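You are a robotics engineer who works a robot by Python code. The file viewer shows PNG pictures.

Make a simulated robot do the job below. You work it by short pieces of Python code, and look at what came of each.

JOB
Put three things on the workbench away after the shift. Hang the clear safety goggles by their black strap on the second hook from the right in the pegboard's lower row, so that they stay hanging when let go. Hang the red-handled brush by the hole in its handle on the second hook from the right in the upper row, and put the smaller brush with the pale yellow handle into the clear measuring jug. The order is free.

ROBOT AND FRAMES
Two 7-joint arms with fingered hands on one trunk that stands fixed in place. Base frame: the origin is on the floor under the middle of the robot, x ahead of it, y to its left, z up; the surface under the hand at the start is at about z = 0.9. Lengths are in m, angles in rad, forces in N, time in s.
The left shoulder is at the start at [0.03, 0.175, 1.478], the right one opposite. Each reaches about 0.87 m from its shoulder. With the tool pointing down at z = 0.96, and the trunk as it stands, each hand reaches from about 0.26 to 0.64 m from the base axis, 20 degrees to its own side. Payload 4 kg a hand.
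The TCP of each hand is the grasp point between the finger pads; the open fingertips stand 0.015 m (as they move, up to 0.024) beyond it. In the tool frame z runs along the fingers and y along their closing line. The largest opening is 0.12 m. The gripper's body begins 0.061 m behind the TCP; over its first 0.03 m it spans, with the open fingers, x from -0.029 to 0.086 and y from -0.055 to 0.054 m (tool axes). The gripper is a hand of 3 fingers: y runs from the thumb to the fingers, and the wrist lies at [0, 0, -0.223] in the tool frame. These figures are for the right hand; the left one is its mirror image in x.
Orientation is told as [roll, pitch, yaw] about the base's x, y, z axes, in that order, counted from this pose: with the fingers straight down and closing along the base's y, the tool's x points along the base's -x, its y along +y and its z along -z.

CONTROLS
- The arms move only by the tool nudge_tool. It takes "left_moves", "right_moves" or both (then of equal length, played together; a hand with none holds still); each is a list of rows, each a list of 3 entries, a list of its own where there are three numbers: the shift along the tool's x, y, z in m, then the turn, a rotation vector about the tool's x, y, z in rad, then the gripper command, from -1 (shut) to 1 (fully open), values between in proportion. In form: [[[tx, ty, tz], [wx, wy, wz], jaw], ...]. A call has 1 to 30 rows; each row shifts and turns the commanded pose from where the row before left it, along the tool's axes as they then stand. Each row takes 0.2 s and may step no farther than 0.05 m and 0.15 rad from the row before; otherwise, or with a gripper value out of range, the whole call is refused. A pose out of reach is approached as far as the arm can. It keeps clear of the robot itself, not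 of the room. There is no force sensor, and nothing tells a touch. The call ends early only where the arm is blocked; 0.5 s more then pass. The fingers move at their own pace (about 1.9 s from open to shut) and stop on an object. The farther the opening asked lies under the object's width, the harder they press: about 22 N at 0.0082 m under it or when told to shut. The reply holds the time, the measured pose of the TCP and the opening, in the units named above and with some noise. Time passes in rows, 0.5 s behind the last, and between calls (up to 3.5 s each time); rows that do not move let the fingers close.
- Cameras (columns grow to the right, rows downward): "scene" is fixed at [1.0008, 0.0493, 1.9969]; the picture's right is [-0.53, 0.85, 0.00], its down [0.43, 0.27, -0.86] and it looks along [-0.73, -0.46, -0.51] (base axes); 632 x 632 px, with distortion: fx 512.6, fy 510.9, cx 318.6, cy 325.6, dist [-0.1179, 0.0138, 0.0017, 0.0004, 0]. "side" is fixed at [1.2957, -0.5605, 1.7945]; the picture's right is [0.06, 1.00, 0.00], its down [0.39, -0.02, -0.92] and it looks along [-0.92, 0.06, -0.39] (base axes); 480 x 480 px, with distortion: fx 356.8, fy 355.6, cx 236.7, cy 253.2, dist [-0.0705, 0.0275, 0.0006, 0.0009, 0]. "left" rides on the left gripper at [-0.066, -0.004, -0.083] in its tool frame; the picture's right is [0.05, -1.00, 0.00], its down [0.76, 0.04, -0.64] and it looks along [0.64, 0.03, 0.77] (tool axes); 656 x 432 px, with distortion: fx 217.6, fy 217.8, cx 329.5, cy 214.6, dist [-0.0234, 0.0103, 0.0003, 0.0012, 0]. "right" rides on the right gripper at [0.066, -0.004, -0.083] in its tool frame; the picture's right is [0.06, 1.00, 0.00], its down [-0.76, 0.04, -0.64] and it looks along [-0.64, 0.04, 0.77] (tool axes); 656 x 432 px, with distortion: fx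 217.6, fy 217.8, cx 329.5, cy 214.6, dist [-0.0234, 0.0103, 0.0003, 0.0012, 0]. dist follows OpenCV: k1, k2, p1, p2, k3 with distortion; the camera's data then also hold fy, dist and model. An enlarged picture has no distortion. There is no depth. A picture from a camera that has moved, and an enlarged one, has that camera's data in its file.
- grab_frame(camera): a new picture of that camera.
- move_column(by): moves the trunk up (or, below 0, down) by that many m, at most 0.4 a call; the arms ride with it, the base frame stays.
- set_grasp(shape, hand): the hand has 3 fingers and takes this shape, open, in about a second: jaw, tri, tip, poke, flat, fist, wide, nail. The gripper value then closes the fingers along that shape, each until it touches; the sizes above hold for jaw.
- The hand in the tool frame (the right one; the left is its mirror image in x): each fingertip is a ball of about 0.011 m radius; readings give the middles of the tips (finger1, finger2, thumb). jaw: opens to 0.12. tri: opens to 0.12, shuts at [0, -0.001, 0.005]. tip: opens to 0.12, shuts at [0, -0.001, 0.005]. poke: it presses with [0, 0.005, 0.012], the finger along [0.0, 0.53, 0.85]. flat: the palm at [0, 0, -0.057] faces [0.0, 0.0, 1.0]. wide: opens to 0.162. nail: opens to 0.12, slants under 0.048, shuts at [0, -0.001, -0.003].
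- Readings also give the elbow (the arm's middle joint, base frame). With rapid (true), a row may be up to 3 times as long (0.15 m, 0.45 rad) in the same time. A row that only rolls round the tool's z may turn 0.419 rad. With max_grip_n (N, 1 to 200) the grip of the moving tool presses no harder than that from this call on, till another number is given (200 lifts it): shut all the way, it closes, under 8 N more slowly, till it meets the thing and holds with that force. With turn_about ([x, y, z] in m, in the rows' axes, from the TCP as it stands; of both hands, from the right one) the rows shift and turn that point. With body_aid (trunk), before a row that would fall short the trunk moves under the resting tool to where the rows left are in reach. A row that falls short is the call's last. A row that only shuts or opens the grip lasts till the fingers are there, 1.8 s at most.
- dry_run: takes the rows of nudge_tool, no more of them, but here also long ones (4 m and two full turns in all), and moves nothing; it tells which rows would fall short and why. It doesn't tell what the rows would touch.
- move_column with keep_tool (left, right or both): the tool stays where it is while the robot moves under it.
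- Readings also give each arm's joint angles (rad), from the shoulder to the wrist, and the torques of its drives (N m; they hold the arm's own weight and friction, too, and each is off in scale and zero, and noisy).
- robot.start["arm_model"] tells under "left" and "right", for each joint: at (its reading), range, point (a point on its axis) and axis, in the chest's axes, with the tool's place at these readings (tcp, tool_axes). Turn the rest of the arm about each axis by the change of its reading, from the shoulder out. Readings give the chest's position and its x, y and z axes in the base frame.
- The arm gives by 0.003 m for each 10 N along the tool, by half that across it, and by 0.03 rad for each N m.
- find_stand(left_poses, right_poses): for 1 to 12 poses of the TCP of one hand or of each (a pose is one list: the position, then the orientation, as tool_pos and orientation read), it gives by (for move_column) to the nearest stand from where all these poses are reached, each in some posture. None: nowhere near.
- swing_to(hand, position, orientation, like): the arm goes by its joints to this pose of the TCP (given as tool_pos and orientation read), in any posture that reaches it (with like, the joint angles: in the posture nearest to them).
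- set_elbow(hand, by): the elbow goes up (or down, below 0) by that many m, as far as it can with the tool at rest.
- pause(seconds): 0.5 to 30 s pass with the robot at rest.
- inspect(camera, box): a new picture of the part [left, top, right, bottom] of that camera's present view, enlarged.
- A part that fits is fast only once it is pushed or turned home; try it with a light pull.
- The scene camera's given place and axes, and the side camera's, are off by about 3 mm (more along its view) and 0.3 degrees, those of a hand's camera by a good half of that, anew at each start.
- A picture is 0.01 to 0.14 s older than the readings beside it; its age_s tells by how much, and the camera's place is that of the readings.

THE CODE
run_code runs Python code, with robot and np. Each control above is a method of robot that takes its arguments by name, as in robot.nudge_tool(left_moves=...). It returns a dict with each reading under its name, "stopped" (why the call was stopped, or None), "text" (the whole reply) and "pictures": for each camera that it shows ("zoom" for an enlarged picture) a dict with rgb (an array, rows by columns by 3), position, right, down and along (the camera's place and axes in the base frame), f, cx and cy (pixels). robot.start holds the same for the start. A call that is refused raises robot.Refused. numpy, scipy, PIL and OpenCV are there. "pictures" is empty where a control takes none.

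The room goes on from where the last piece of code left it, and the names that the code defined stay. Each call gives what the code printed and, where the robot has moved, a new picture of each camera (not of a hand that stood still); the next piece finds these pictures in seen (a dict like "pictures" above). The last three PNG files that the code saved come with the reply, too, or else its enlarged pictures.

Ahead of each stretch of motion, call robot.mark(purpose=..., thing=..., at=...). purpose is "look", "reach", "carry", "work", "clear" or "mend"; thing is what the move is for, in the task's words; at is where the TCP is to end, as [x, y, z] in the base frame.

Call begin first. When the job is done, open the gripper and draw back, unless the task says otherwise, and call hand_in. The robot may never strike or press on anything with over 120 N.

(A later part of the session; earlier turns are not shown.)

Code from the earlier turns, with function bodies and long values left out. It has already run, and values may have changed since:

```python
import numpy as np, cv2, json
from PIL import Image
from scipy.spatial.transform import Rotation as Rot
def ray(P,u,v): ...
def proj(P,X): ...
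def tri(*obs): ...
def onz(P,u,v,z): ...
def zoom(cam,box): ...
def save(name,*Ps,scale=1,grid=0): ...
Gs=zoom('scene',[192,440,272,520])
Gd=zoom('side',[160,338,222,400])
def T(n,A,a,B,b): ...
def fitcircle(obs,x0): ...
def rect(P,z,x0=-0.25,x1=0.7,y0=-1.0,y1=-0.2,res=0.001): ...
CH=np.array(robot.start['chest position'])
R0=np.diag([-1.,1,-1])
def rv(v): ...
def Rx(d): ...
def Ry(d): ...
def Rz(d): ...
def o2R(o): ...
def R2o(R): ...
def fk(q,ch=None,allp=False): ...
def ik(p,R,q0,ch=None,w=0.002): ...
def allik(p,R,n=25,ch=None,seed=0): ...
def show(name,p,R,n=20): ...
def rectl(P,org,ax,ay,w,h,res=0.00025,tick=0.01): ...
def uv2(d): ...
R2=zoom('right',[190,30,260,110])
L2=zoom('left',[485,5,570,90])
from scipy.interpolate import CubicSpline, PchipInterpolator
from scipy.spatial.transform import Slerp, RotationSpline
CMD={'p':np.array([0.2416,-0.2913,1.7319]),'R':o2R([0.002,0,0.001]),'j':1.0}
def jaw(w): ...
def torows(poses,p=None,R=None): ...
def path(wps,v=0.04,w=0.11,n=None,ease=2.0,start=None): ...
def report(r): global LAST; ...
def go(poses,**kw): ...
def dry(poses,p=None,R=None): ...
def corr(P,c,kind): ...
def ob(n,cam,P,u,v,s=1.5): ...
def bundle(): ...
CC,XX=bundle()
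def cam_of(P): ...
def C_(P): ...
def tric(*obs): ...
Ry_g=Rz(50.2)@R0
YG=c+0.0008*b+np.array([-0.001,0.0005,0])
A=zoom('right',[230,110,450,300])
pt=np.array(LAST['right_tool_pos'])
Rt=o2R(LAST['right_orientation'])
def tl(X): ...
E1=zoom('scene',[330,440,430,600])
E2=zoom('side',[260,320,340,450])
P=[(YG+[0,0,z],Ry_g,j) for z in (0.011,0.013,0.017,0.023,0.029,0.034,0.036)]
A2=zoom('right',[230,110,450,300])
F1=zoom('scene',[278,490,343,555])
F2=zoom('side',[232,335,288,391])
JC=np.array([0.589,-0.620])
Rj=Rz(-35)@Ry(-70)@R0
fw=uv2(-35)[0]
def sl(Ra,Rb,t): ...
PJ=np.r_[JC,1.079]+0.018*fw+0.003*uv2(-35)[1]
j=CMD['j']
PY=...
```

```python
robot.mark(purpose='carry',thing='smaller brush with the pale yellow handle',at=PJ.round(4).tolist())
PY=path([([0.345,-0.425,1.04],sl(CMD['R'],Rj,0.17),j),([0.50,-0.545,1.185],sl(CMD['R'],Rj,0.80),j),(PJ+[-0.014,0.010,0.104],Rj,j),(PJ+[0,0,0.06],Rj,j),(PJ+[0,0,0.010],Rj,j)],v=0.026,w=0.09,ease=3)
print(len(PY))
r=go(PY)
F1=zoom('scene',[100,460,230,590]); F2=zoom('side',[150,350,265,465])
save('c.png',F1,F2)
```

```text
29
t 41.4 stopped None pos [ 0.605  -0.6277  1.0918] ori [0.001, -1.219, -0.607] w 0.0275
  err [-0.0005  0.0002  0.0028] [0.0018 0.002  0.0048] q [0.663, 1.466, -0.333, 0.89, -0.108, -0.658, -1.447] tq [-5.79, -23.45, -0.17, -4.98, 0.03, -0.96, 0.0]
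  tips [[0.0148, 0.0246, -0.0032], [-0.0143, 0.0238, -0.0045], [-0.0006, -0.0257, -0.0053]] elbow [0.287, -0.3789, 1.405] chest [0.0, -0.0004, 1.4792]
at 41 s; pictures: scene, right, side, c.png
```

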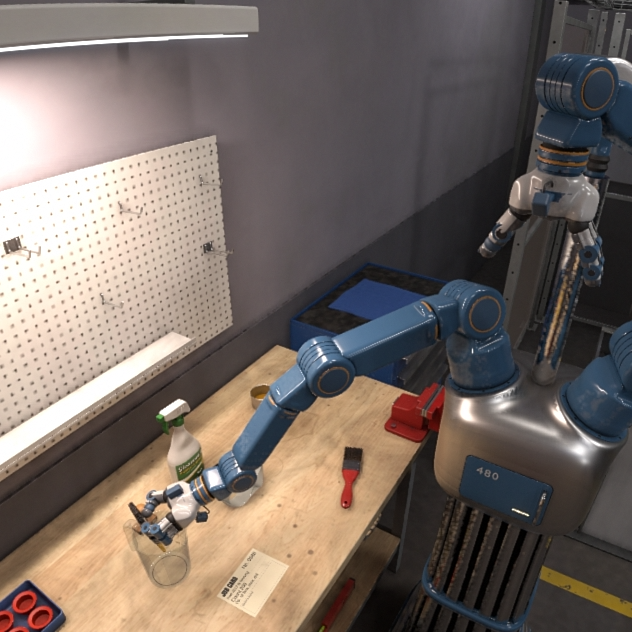

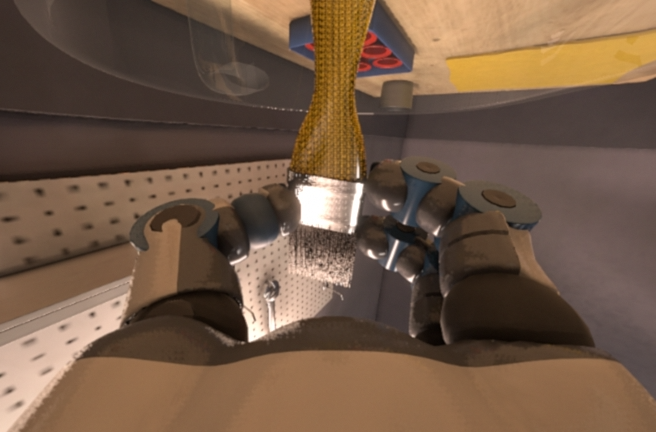

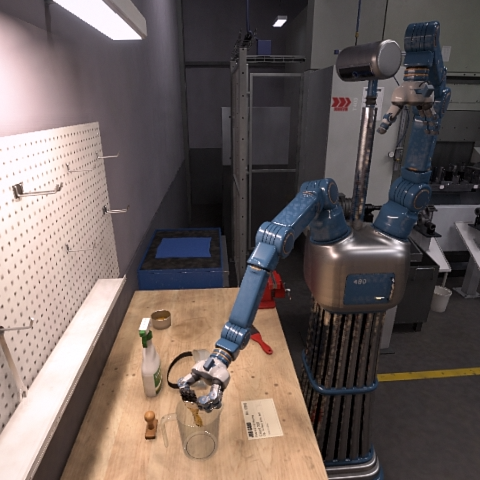

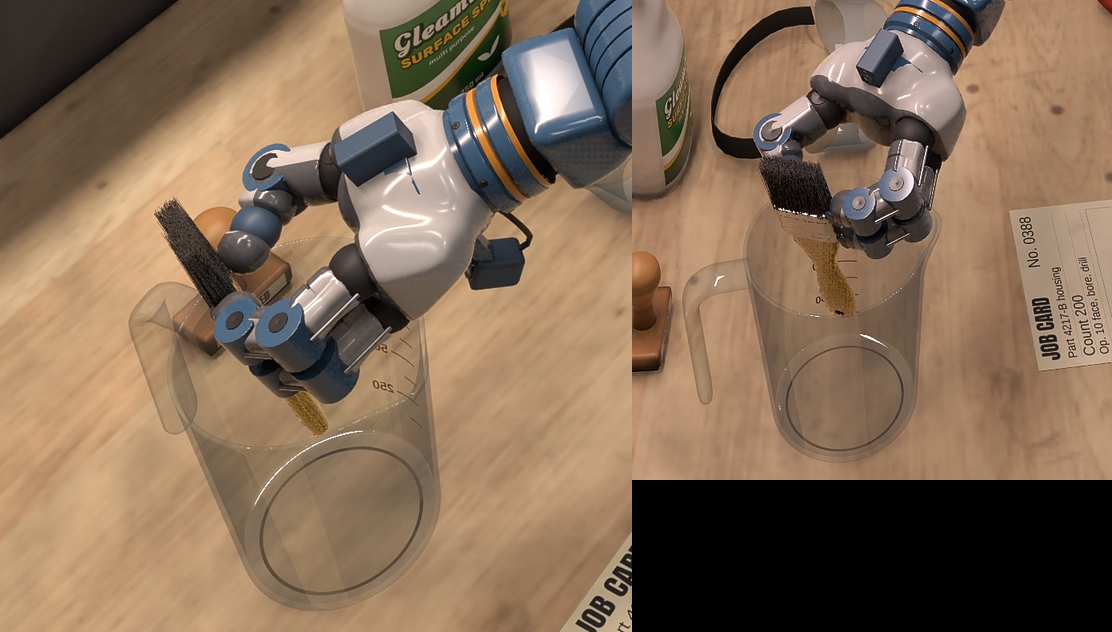

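```python
p0=CMD['p'].copy()
P=[(p0+[0,0,-z],Rj,j) for z in (0.005,0.011,0.0145,0.0145)]
r=go(P)
robot.mark(purpose='clear',thing='smaller brush with the pale yellow handle',at=CMD['p'].round(4).tolist())
r=go([(CMD['p'].copy(),Rj,jaw(0.047))]*2)
F1=zoom('scene',[100,460,230,590]); F2=zoom('side',[150,350,265,465])
save('c.png',F1,F2)
```

```text
t 42.3 stopped None pos [ 0.6061 -0.6273  1.075 ] ori [0.001, -1.219, -0.607] w 0.0275
  err [0.0006 0.0006 0.0005] [0.0018 0.002  0.0048] q [0.681, 1.527, -0.335, 0.801, -0.108, -0.63, -1.442] tq [-5.84, -24.31, -0.16, -4.55, 0.12, -1.08, -0.04]
  tips [[0.0148, 0.0246, -0.0032], [-0.0143, 0.0238, -0.0045], [-0.0006, -0.0257, -0.0053]] elbow [0.282, -0.3741, 1.3846] chest [0.0, -0.0004, 1.4792]
t 43.7 stopped None pos [ 0.6064 -0.6271  1.0763] ori [0.001, -1.219, -0.607] w 0.0468
  err [0.0009 0.0008 0.0018] [0.0018 0.002  0.0048] q [0.681, 1.524, -0.335, 0.806, -0.108, -0.635, -1.443] tq [-5.81, -23.2, -0.12, -4.62, 0.08, -0.95, -0.03]
  tips [[0.0148, 0.0338, -0.0037], [-0.0147, 0.033, -0.0037], [-0.0004, -0.035, -0.0048]] elbow [0.2824, -0.375, 1.3856] chest [0.0, -0.0004, 1.4792]
at 44 s; pictures: scene, right, side, c.png
```

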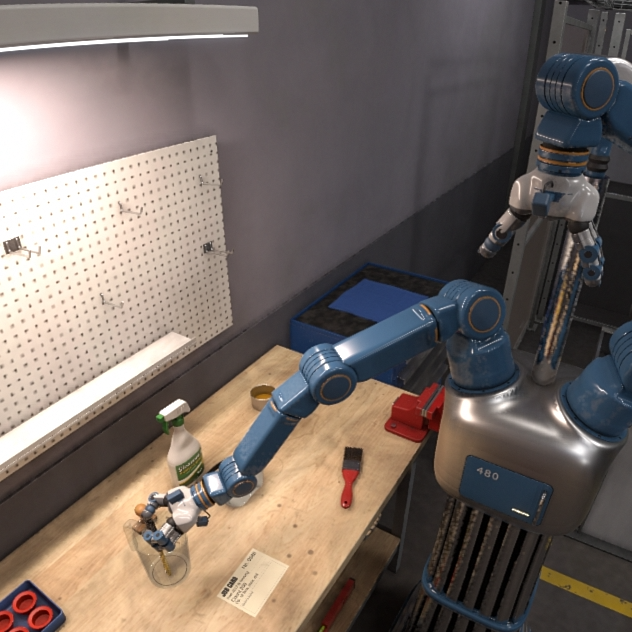

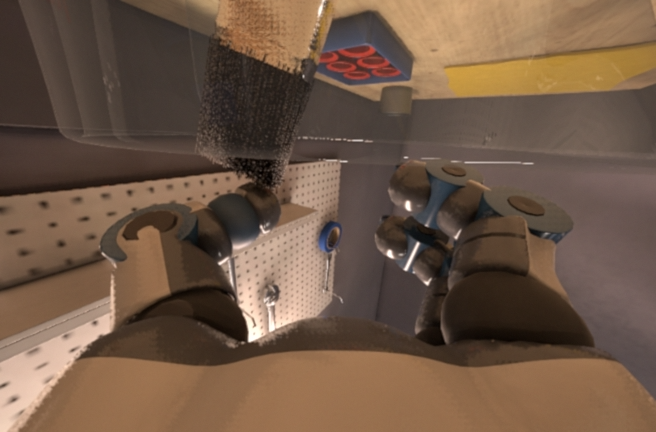

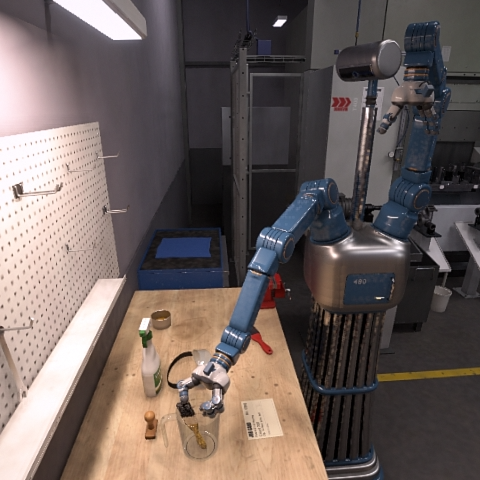

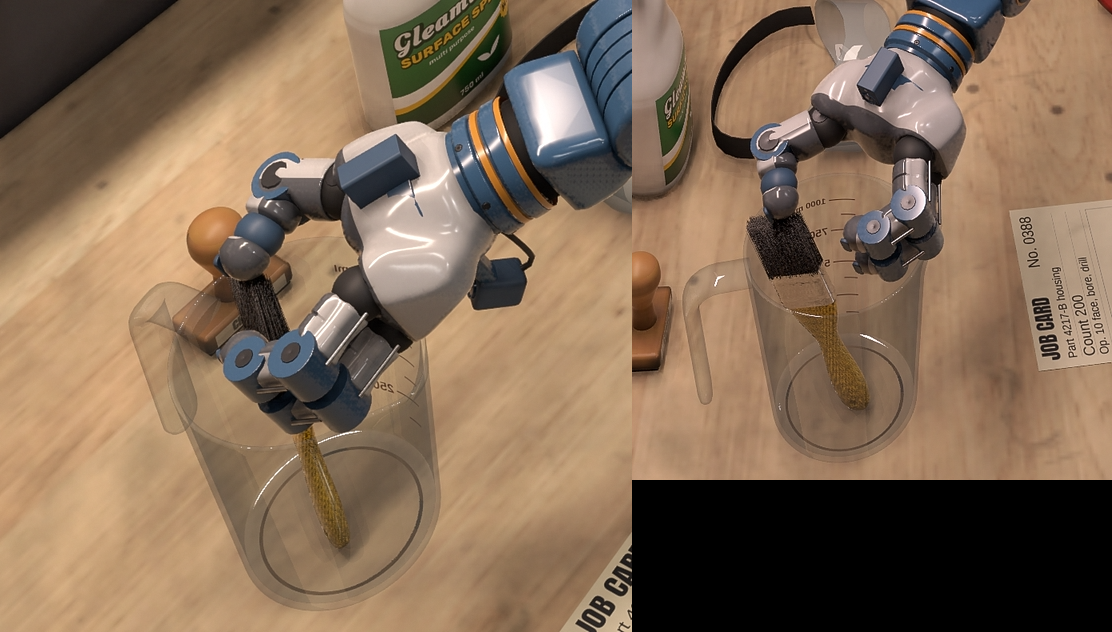

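```python
def curve(P,pts,n=200):
    pts=np.array(pts,float); d=np.r_[0,np.cumsum(np.linalg.norm(np.diff(pts,axis=0),axis=1))]
    return PchipInterpolator(d,pts)(np.linspace(0,d[-1],n))
def onx(P,u,v,x):
    o,d=ray(P,u,v); return o+d*(x-o[0])/d[0]
def match(PA,ca,PB,cb,x):
    A=np.array([onx(PA,u,v,x) for u,v in curve(PA,ca)]); B=np.array([onx(PB,u,v,x) for u,v in curve(PB,cb)])
    D=np.linalg.norm(A[:,None]-B[None],axis=2); i,k=np.unravel_index(D.argmin(),D.shape); return A[i].round(4),D.min().round(4)
GS=C_(Gs); GD=C_(Gd)
sh=lambda L:[(u-632,v) for u,v in L]
back_s=[(200,380),(250,347),(300,320),(350,288),(400,245),(440,195),(462,150)]
back_d=sh([(868,308),(885,272),(908,240),(923,215),(915,195),(897,165),(887,130)])
front_s=[(305,440),(335,405),(385,372),(440,338),(490,295),(530,245),(548,190)]
front_d=sh([(968,330),(970,295),(985,262),(1005,225),(1020,190),(1027,160),(1022,125)])
strap_s=[(84,335),(105,287),(150,237),(205,187),(265,145),(320,120),(370,105)]
strap_d=sh([(691,315),(692,275),(700,235),(716,195),(745,160),(785,128),(830,108)])
for x in (0.26,0.28,0.2977,0.315,0.335):
    print(x,'back',match(GS,back_s,GD,back_d,x),'front',match(GS,front_s,GD,front_d,x),'strap',match(GS,strap_s,GD,strap_d,x))
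RR=corr(R2,CC['right'],None); LL=corr(L2,CC['left'],None)
ims=[np.hstack([rectl(P,[0.2977,-0.66,z],[1,0,0],[0,1,0],(-0.1,0.1),(-0.1,0.1),res=0.0005) for P in (RR,LL,GS)]) for z in (0.945,0.972)]
Image.fromarray(np.vstack(ims)).save('a.png')
```

```text
0.26 back (array([ 0.26  , -0.6501,  0.9388]), np.float64(0.0003)) front (array([ 0.26  , -0.5966,  0.962 ]), np.float64(0.0065)) strap (array([ 0.26  , -0.7407,  0.9188]), np.float64(0.0002))
0.28 back (array([ 0.28  , -0.6448,  0.9457]), np.float64(0.0004)) front (array([ 0.28  , -0.5883,  0.9698]), np.float64(0.0003)) strap (array([ 0.28  , -0.7432,  0.9185]), np.float64(0.0001))
0.2977 back (array([ 0.2977, -0.6403,  0.9535]), np.float64(0.0004)) front (array([ 0.2977, -0.5874,  0.9708]), np.float64(0.0003)) strap (array([ 0.2977, -0.7441,  0.9177]), np.float64(0.0001))
0.315 back (array([ 0.315 , -0.6366,  0.9617]), np.float64(0.0002)) front (array([ 0.315 , -0.5904,  0.9689]), np.float64(0.0002)) strap (array([ 0.315 , -0.743 ,  0.9185]), np.float64(0.0004))
0.335 back (array([ 0.335 , -0.6342,  0.9707]), np.float64(0.0002)) front (array([ 0.335 , -0.5959,  0.9689]), np.float64(0.0001)) strap (array([ 0.335 , -0.7386,  0.9204]), np.float64(0.0024))
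at 44 s; pictures: a.png
```

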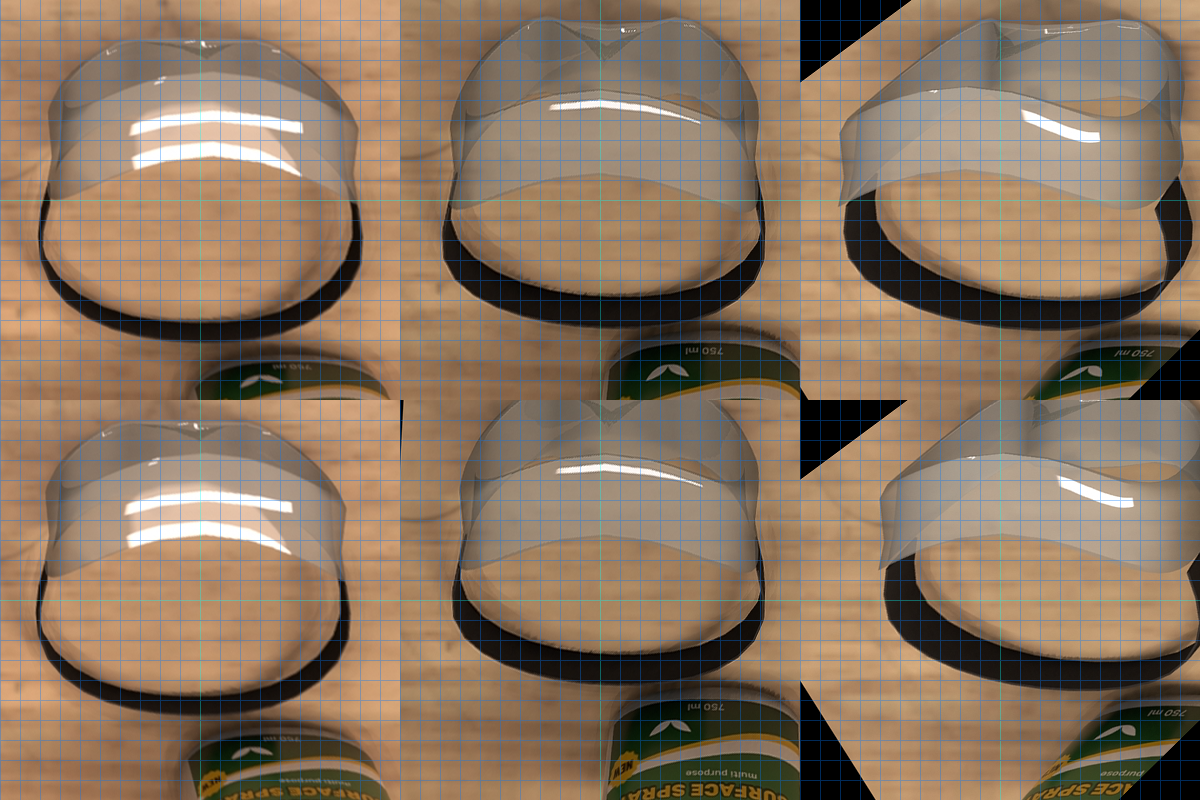

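```python
sa=np.radians(18); ay=np.array([0,np.cos(sa),np.sin(sa)])
ims=[rectl(P,[0.2977,-0.6625,0.9445],[1,0,0],ay,(-0.1,0.1),(-0.11,0.04),res=0.00033) for P in (RR,LL,GS,GD)]
Image.fromarray(np.vstack([np.hstack(ims[:2]),np.hstack(ims[2:])])).save('a.png')
SH1=zoom('scene',[60,320,200,440]); SH2=zoom('side',[40,265,140,365]); save('b.png',SH1,SH2)
```

```text
at 44 s; pictures: a.png, b.png
```

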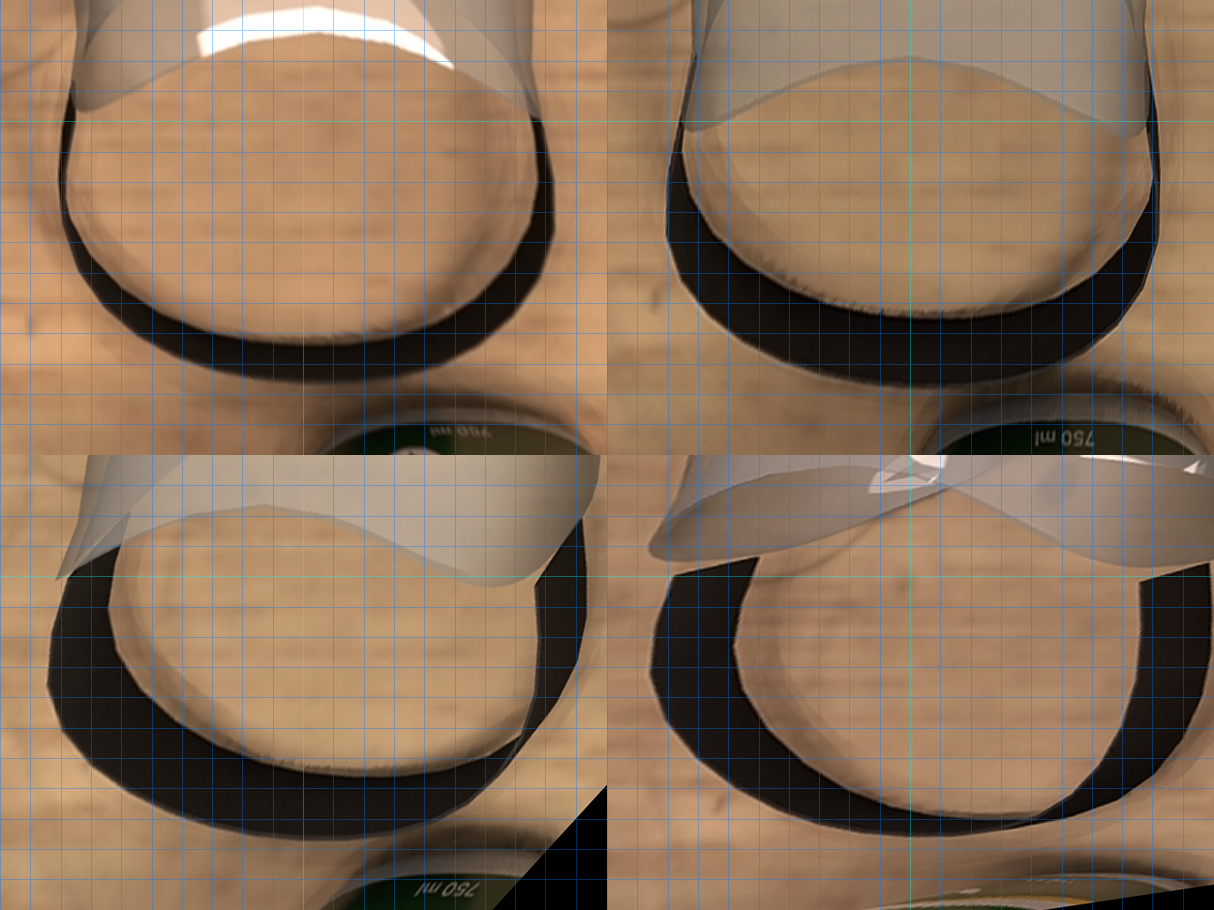

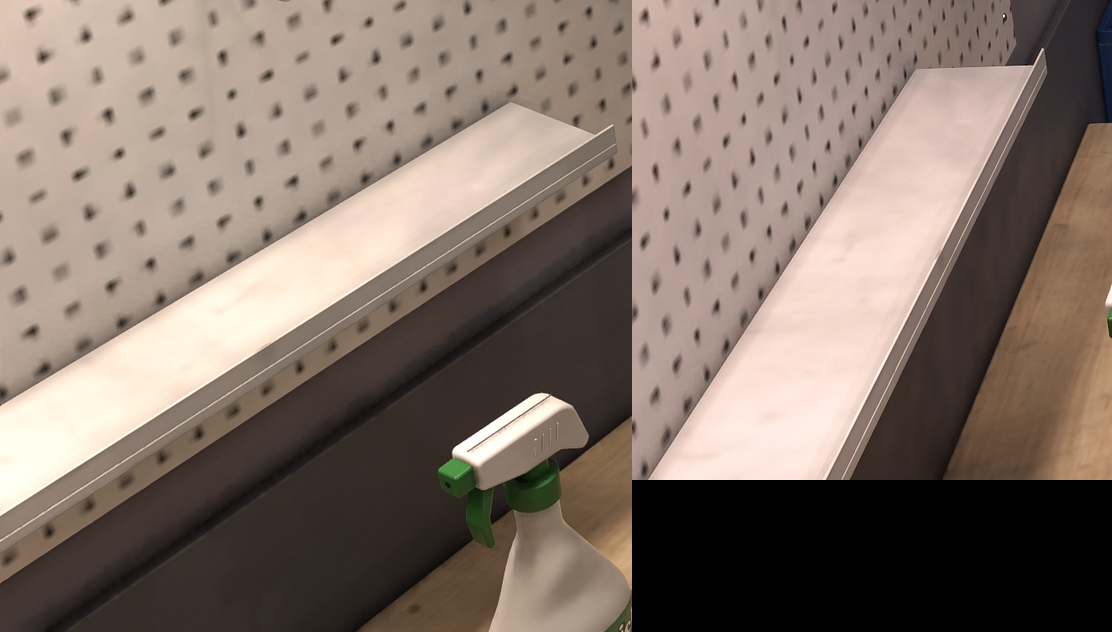

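```python
Rg=Rx(10)@Ry(-4)@Rz(-90)@R0; print(Rg.round(3))
SG=np.array([0.2172,-0.6862,0.927])   # strap centre at the pinch
GG=SG-Rg@np.array([0,-0.001,-0.0045]); print(GG)
GA=GG-0.03*Rg[:,2]+[0,0,0.12]; print(GA)
jg=jaw(0.034)
p0=CMD['p'].copy()
PG=path([(p0+[-0.012,0.008,0.055],Rj,jg),(p0+[-0.10,0.02,0.095],sl(Rj,Rg,0.25),jg),([0.33,-0.63,1.13],sl(Rj,Rg,0.72),jg),(GA,Rg,jg)],v=0.04,w=0.12,ease=2)
PG=[(p,R,jaw(0.047) if i<4 else jg) for i,(p,R,_) in enumerate(PG)]
r=dry(PG)
q=np.array(LAST['right_joint angles'])
for p,R,_ in PG: q,e=ik(p,R,q); print(p.round(3),(p-0.223*R[:,2]).round(3),q.round(2),round(e,4))
ch=CH-[0,0,0.12]
q,e=ik(GG,Rg,q,ch); print(q.round(2),e)
Rh=Rx(-108)@Rg
for p in ([0.28,-0.86,1.40],[0.28,-0.93,1.40],[0.28,-0.93,1.36]):
    q,e=ik(np.array(p),Rh,q,ch); print(q.round(2),e)
```

```text
[[-0.     0.998  0.07 ]
 [ 0.985 -0.012  0.173]
 [ 0.174  0.069 -0.982]]
[ 0.21851147 -0.6854326   0.92264786]
[ 0.21641877 -0.69062936  1.07212012]
18 every row is in reach
right fingertips at the last pose, as now bent (base frame): [[0.25, -0.677, 1.081], [0.25, -0.707, 1.077], [0.181, -0.691, 1.075]]
[ 0.605 -0.627  1.084] [ 0.433 -0.506  1.16 ] [ 0.67  1.49 -0.34  0.85 -0.1  -0.65 -1.45] 0.0
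[ 0.6   -0.623  1.111] [ 0.428 -0.503  1.188] [ 0.63  1.38 -0.34  1.02 -0.09 -0.7  -1.46] 0.0
[ 0.587 -0.618  1.138] [ 0.42  -0.497  1.223] [ 0.6   1.25 -0.34  1.21 -0.08 -0.71 -1.45] 0.0
[ 0.564 -0.613  1.154] [ 0.408 -0.492  1.256] [ 0.58  1.14 -0.33  1.36 -0.06 -0.66 -1.43] 0.0
[ 0.537 -0.61   1.165] [ 0.391 -0.491  1.284] [ 0.58  1.03 -0.32  1.5  -0.06 -0.6  -1.4 ] 0.0
[ 0.509 -0.608  1.169] [ 0.375 -0.493  1.306] [ 0.6   0.95 -0.31  1.58 -0.06 -0.53 -1.37] 0.0
[ 0.484 -0.608  1.169] [ 0.361 -0.5    1.32 ] [ 0.63  0.89 -0.29  1.63 -0.07 -0.44 -1.33] 0.0
[ 0.459 -0.61   1.165] [ 0.348 -0.51   1.331] [ 0.67  0.85 -0.26  1.66 -0.08 -0.34 -1.3 ] 0.0
[ 0.433 -0.612  1.16 ] [ 0.335 -0.523  1.339] [ 0.73  0.81 -0.21  1.67 -0.09 -0.23 -1.27] 0.0
[ 0.407 -0.616  1.154] [ 0.321 -0.538  1.344] [ 0.81  0.79 -0.16  1.66 -0.1  -0.12 -1.26] 0.0
[ 0.381 -0.62   1.146] [ 0.307 -0.556  1.346] [ 0.89  0.78 -0.1   1.64 -0.1  -0.   -1.25] 0.0
[ 0.355 -0.625  1.138] [ 0.292 -0.575  1.346] [ 0.98  0.78 -0.05  1.6  -0.09  0.12 -1.26] 0.0
[ 0.328 -0.63   1.129] [ 0.276 -0.597  1.344] [ 1.05  0.8  -0.02  1.55 -0.06  0.24 -1.27] 0.0
[ 0.301 -0.64   1.119] [ 0.259 -0.624  1.337] [ 1.12  0.83  0.    1.47 -0.04  0.38 -1.29] 0.0
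[ 0.273 -0.654  1.105] [ 0.241 -0.656  1.325] [ 1.18  0.9   0.01  1.33 -0.01  0.54 -1.3 ] 0.0
[ 0.244 -0.672  1.089] [ 0.221 -0.692  1.31 ] [ 1.24  0.99  0.01  1.14  0.01  0.73 -1.31] 0.0
[ 0.223 -0.686  1.076] [ 0.206 -0.72   1.296] [ 1.27  1.09  0.    0.95  0.02  0.89 -1.3 ] 0.0
[ 0.216 -0.691  1.072] [ 0.201 -0.729  1.291] [ 1.29  1.13  0.    0.88  0.02  0.95 -1.3 ] 0.0
[ 1.29  1.2   0.    0.82  0.02  0.93 -1.3 ] 4.972320861494513e-06
[ 1.35  0.56  0.41  1.48 -2.78  1.08  0.92] 0.0001550790723384063
[ 1.33  0.74  0.38  1.09 -2.8   0.86  0.85] 1.824505812146947e-05
[ 1.28  0.8   0.27  1.09 -2.81  0.89  0.96] 2.290088442093691e-05
at 44 s; pictures: scene, side
```

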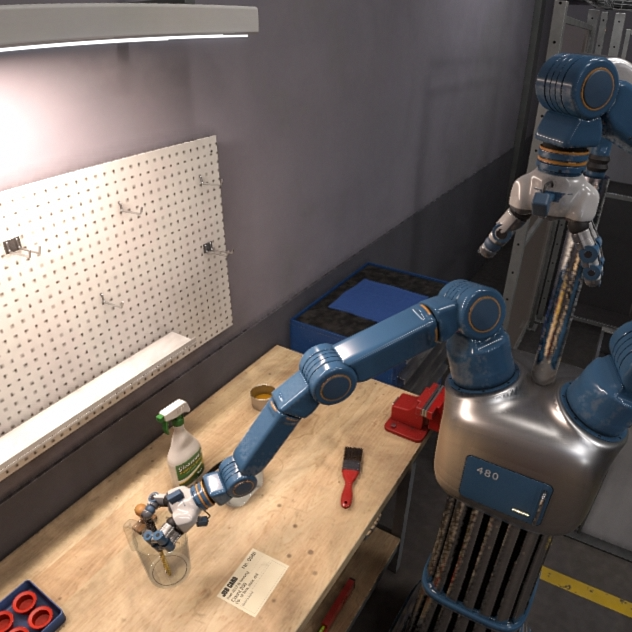

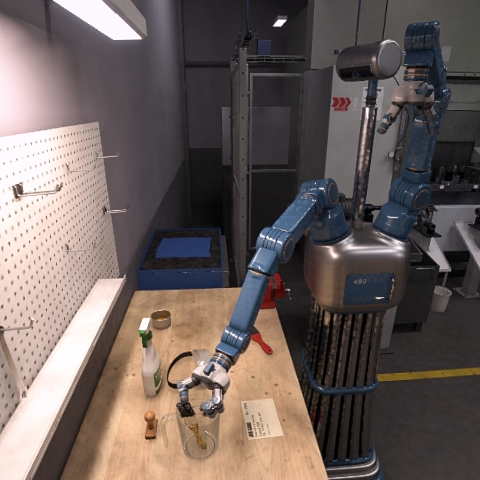

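```python
robot.mark(purpose='reach',thing='clear safety goggles by their black strap',at=GG.round(4).tolist())
r=go(PG)
if not r['stopped']:
    c0=r['chest position'][2]
    r=robot.move_column(by=-0.115); CMD['p']=CMD['p']+[0,0,-0.115]; report(r)
A=zoom('right',[220,40,520,300]); F1=zoom('scene',[190,425,280,515]); F2=zoom('side',[155,325,225,395])
save('a.png',A,scale=1.5); save('c.png',F1,F2)
```

```text
t 47.9 stopped None pos [ 0.2164 -0.6905  1.0739] ori [0.069, 0.174, -1.567] w 0.033
  err [-0.      0.0001  0.0018] [-0.0005  0.0008  0.0039] q [1.293, 1.122, 0.014, 0.883, 0.007, 0.948, -1.299] tq [-1.92, -24.09, 0.48, -4.35, 0.11, 0.21, -0.02]
  tips [[0.0144, 0.0267, -0.0029], [-0.0151, 0.0274, -0.0031], [0.0004, -0.0286, -0.0052]] elbow [0.1171, -0.4956, 1.4764] chest [0.0001, 0.0006, 1.4775]
t 49.8 stopped None pos [ 0.2157 -0.6911  0.9584] ori [0.069, 0.174, -1.567] w 0.033
  err [-0.0007 -0.0005  0.0013] [-0.0005  0.0008  0.0039] q [1.292, 1.119, 0.01, 0.89, 0.01, 0.942, -1.3] tq [-2.02, -23.86, 0.57, -4.38, 0.08, 0.22, -0.04]
  tips [[0.0144, 0.0267, -0.0029], [-0.0151, 0.0274, -0.0031], [0.0004, -0.0286, -0.0052]] elbow [0.1167, -0.4969, 1.3655] chest [0.0007, 0.0005, 1.3635]
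at 50 s; pictures: scene, right, left, side, a.png, c.png
```

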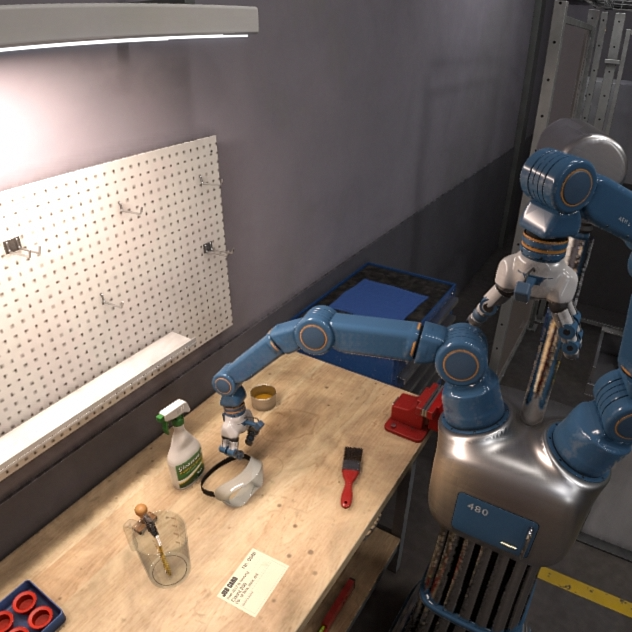

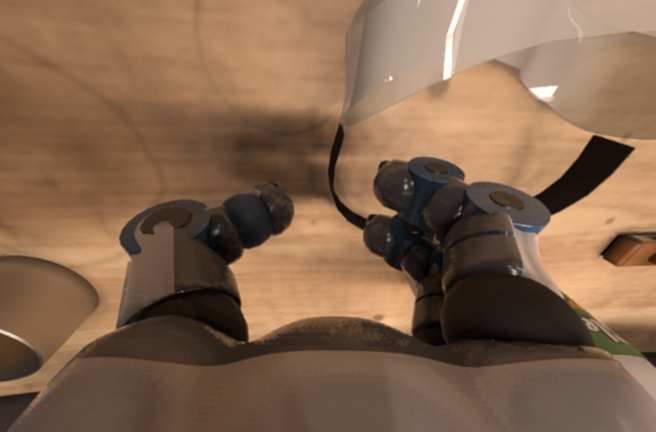

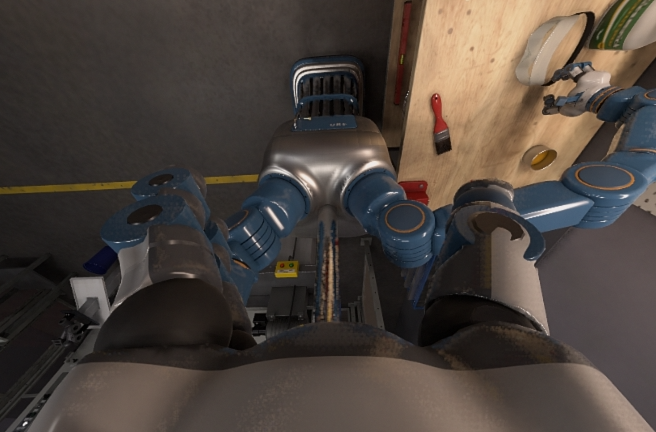

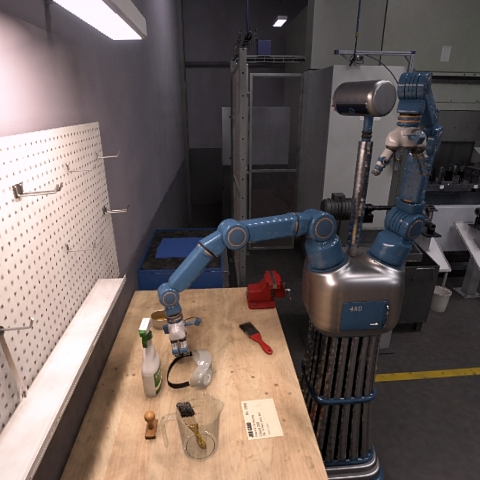

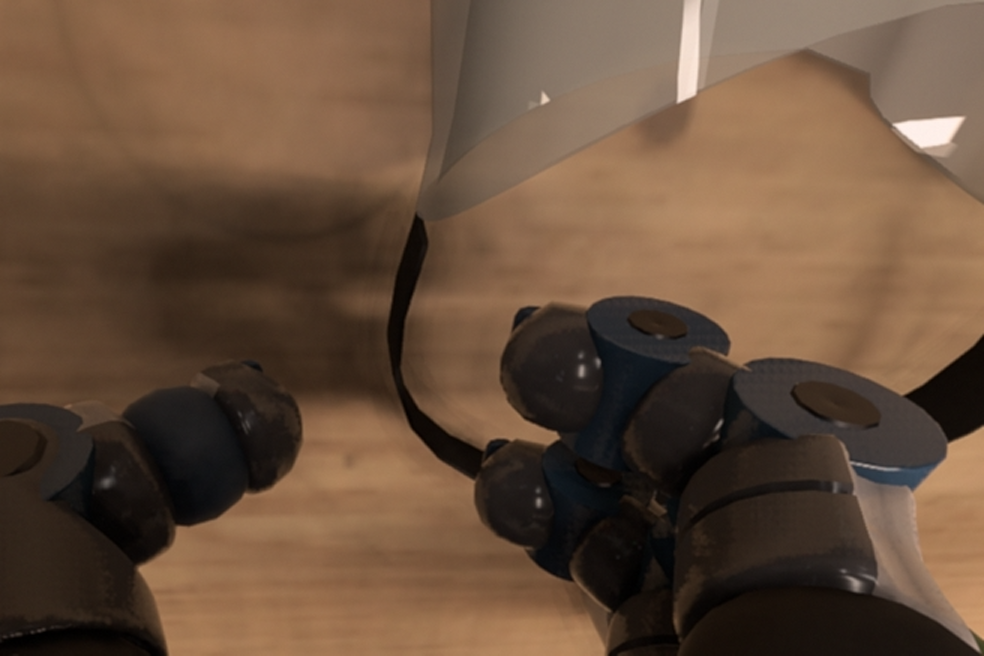

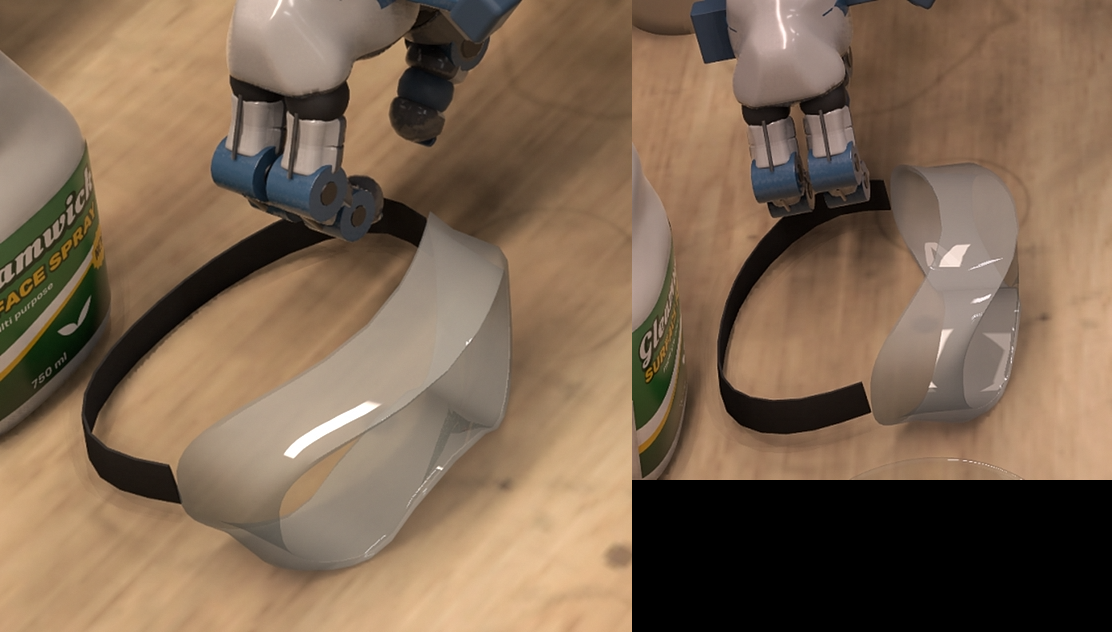

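```python
nrm=np.array([0,-np.sin(sa),np.cos(sa)]); O=np.array([0.2977,-0.6625,0.9445])
def onplane(P,u,v,O,n):
    o,d=ray(P,u,v); return o+d*((O-o)@n)/(d@n)
AC=C_(A)
for u,v in [(415,215),(400,265),(388,325),(390,365),(408,420),(440,458),(473,478)]:
    X=onplane(AC,u/1.5,v/1.5,O,nrm); print(X.round(4),(Rg.T@(X-GG)).round(4))
print('frame back edge')
for (u,v),z in [((425,221),0.955),((480,200),0.964),((560,160),0.969),((690,98),0.971),((800,50),0.972)]:
    X=onz(AC,u/1.5,v/1.5,z); print(X,(Rg.T@(X-GG)).round(4))
print(tric((A,421/1.5,216/1.5),(F1,425,222),(F2,887-632,181)))
```

```text
[ 0.2201 -0.6567  0.9464] [ 0.0324  0.0029 -0.0182]
[ 0.2182 -0.6661  0.9433] [ 0.0226  0.0009 -0.017 ]
[ 0.2167 -0.6794  0.939 ] [ 0.0088 -0.0007 -0.0152]
[ 0.2178 -0.6897  0.9356] [-0.002   0.0002 -0.0136]
[ 0.2234 -0.7067  0.9301] [-0.0197  0.0057 -0.0107]
[ 0.2335 -0.7209  0.9255] [-0.0345  0.0156 -0.0079]
[ 0.2443 -0.7295  0.9227] [-0.0434  0.0263 -0.0059]
frame back edge
[ 0.2208 -0.6564  0.955 ] [ 0.0342  0.0042 -0.0266]
[ 0.2274 -0.652   0.964 ] [ 0.0401  0.0113 -0.0342]
[ 0.2366 -0.6462  0.969 ] [ 0.0467  0.0208 -0.0375]
[ 0.2514 -0.6385  0.971 ] [ 0.0546  0.0356 -0.0371]
[ 0.2631 -0.633   0.972 ] [ 0.0602  0.0472 -0.0363]
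(array([ 0.2223, -0.6591,  0.9453]), [0.0023, 0.0017, 0.0007])
at 50 s; pictures: none, as the robot has not moved
```

```python
GG2=GG+Rg@np.array([0.0035,0.0012,0.0])+[0.0005,0.0003,-0.0012]
Rg2=Rg@rv([0,0,np.radians(-3.5)])
robot.mark(purpose='reach',thing='clear safety goggles by their black strap',at=GG2.round(4).tolist())
P=path([(GG2,Rg2,jg)],v=0.011,ease=2)
r=go(P+[P[-1]])
r=go([(GG2.copy(),Rg2,-1.0)]*3)
A=zoom('right',[220,40,520,300]); F1=zoom('scene',[190,430,280,520]); F2=zoom('side',[155,330,225,400])
save('a.png',A,scale=1.5); save('c.png',F1,F2)
```

```text
t 51.3 stopped None pos [ 0.221  -0.6836  0.9229] ori [0.08, 0.171, -1.509] w 0.033
  err [ 0.0008 -0.0019  0.0008] [0.001  0.0005 0.    ] q [1.292, 1.208, 0.023, 0.829, -0.003, 0.92, -1.351] tq [-1.99, -24.19, 0.5, -3.79, 0.1, 0.11, -0.02]
  tips [[0.0144, 0.0267, -0.0029], [-0.0151, 0.0274, -0.0031], [0.0004, -0.0286, -0.0052]] elbow [0.118, -0.4949, 1.3364] chest [0.0008, 0.0003, 1.3634]
t 53.5 stopped None pos [ 0.2209 -0.6835  0.9228] ori [0.082, 0.171, -1.51] w 0.0037
  err [ 0.0007 -0.0018  0.0007] [ 0.0011 -0.0015 -0.0013] q [1.292, 1.208, 0.023, 0.829, -0.003, 0.92, -1.349] tq [-2.05, -23.94, 0.52, -4.03, 0.07, 0.21, -0.05]
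  tips [[0.0154, 0.0105, -0.0027], [-0.015, 0.0103, -0.0015], [-0.0004, -0.0122, -0.0057]] elbow [0.118, -0.4949, 1.3364] chest [0.0008, 0.0003, 1.3634]
at 54 s; pictures: scene, right, side, a.png, c.png
```

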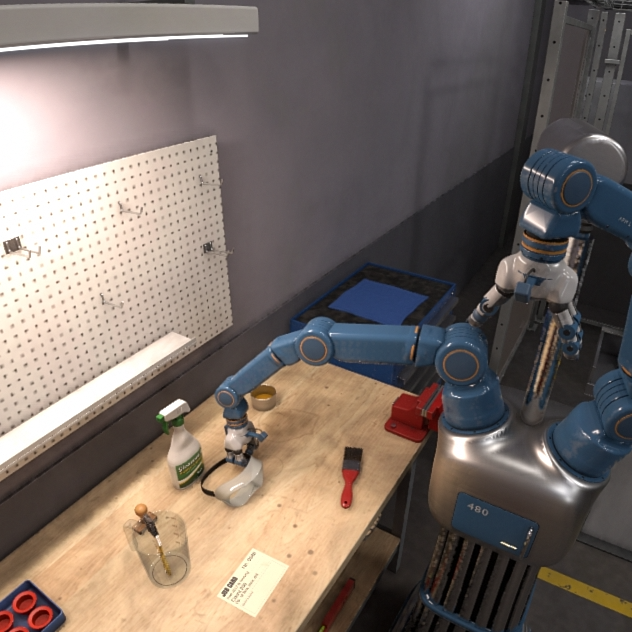

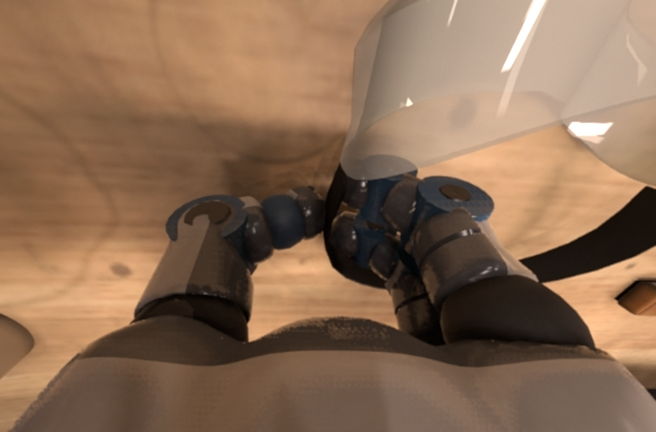

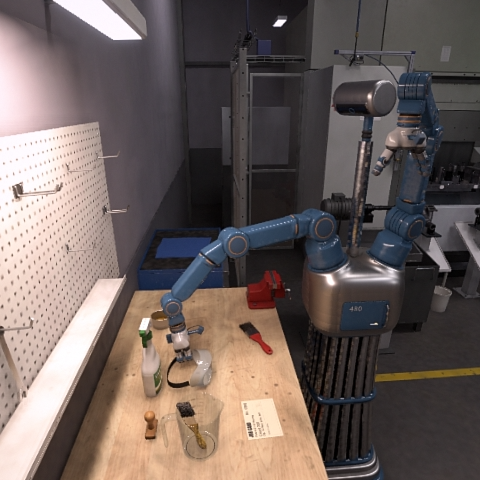

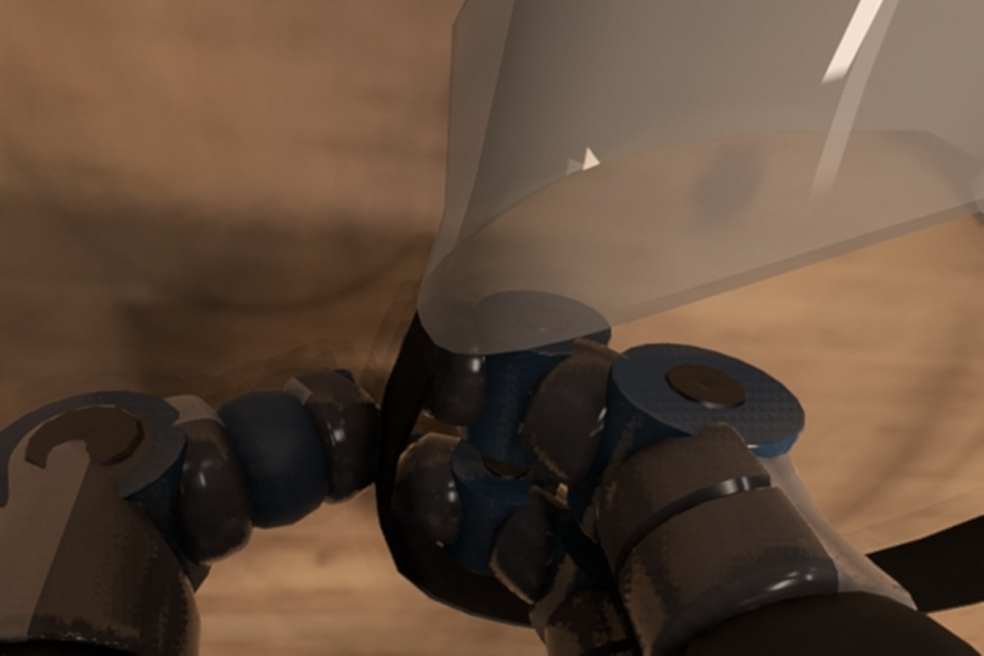

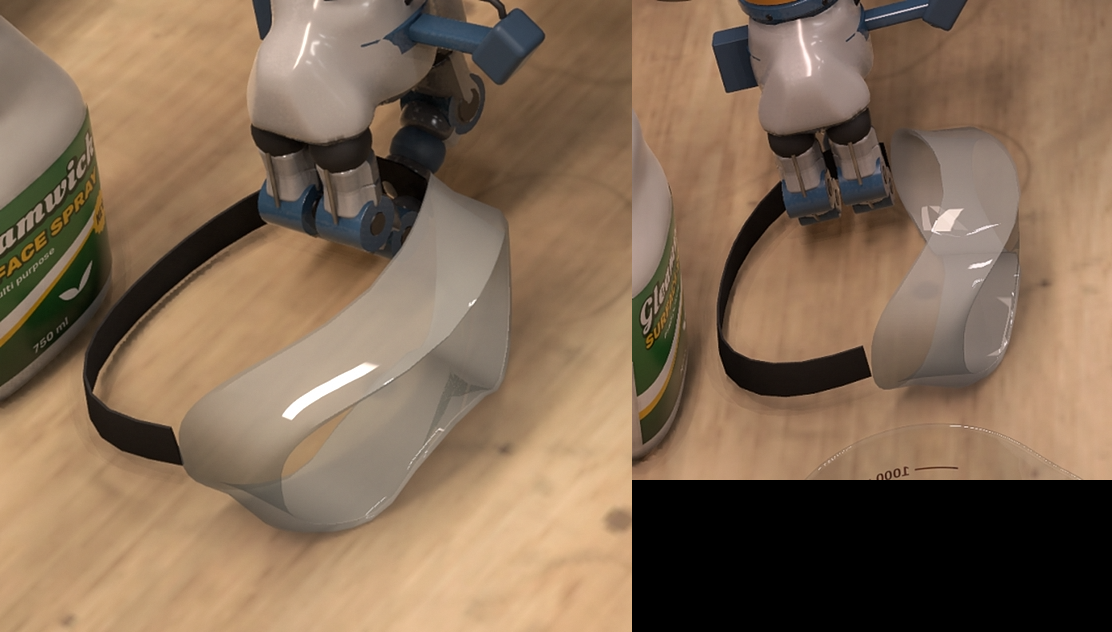

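```python
robot.mark(purpose='carry',thing='clear safety goggles by their black strap',at=[0.28,-0.93,1.365])
POSEG=(np.array(LAST['right_tool_pos']),o2R(LAST['right_orientation']))
P=path([(GG2+[0,0.002,0.02],Rg2,-1.0),(GG2+[0,0.012,0.065],Rg2,-1.0)],v=0.012,ease=2.5)
r=go(P)
A=zoom('right',[220,40,520,300]); F1=zoom('scene',[185,415,285,515]); F2=zoom('side',[155,320,230,395])
save('a.png',A,scale=1.5); save('c.png',F1,F2)
```

```text
t 55.6 stopped None pos [ 0.2205 -0.6696  0.9874] ori [0.079, 0.171, -1.508] w 0.0038
  err [0.0003 0.0001 0.0003] [0.001  0.0015 0.0012] q [1.276, 0.981, 0.021, 1.103, -0.005, 0.871, -1.33] tq [-2.53, -24.2, 0.73, -4.3, 0.14, 0.29, -0.01]
  tips [[0.0145, 0.0099, -0.0014], [-0.015, 0.0103, -0.0015], [-0.0004, -0.0122, -0.0057]] elbow [0.1178, -0.4969, 1.4119] chest [0.0008, 0.0002, 1.3634]
at 56 s; pictures: scene, right, side, a.png, c.png
```

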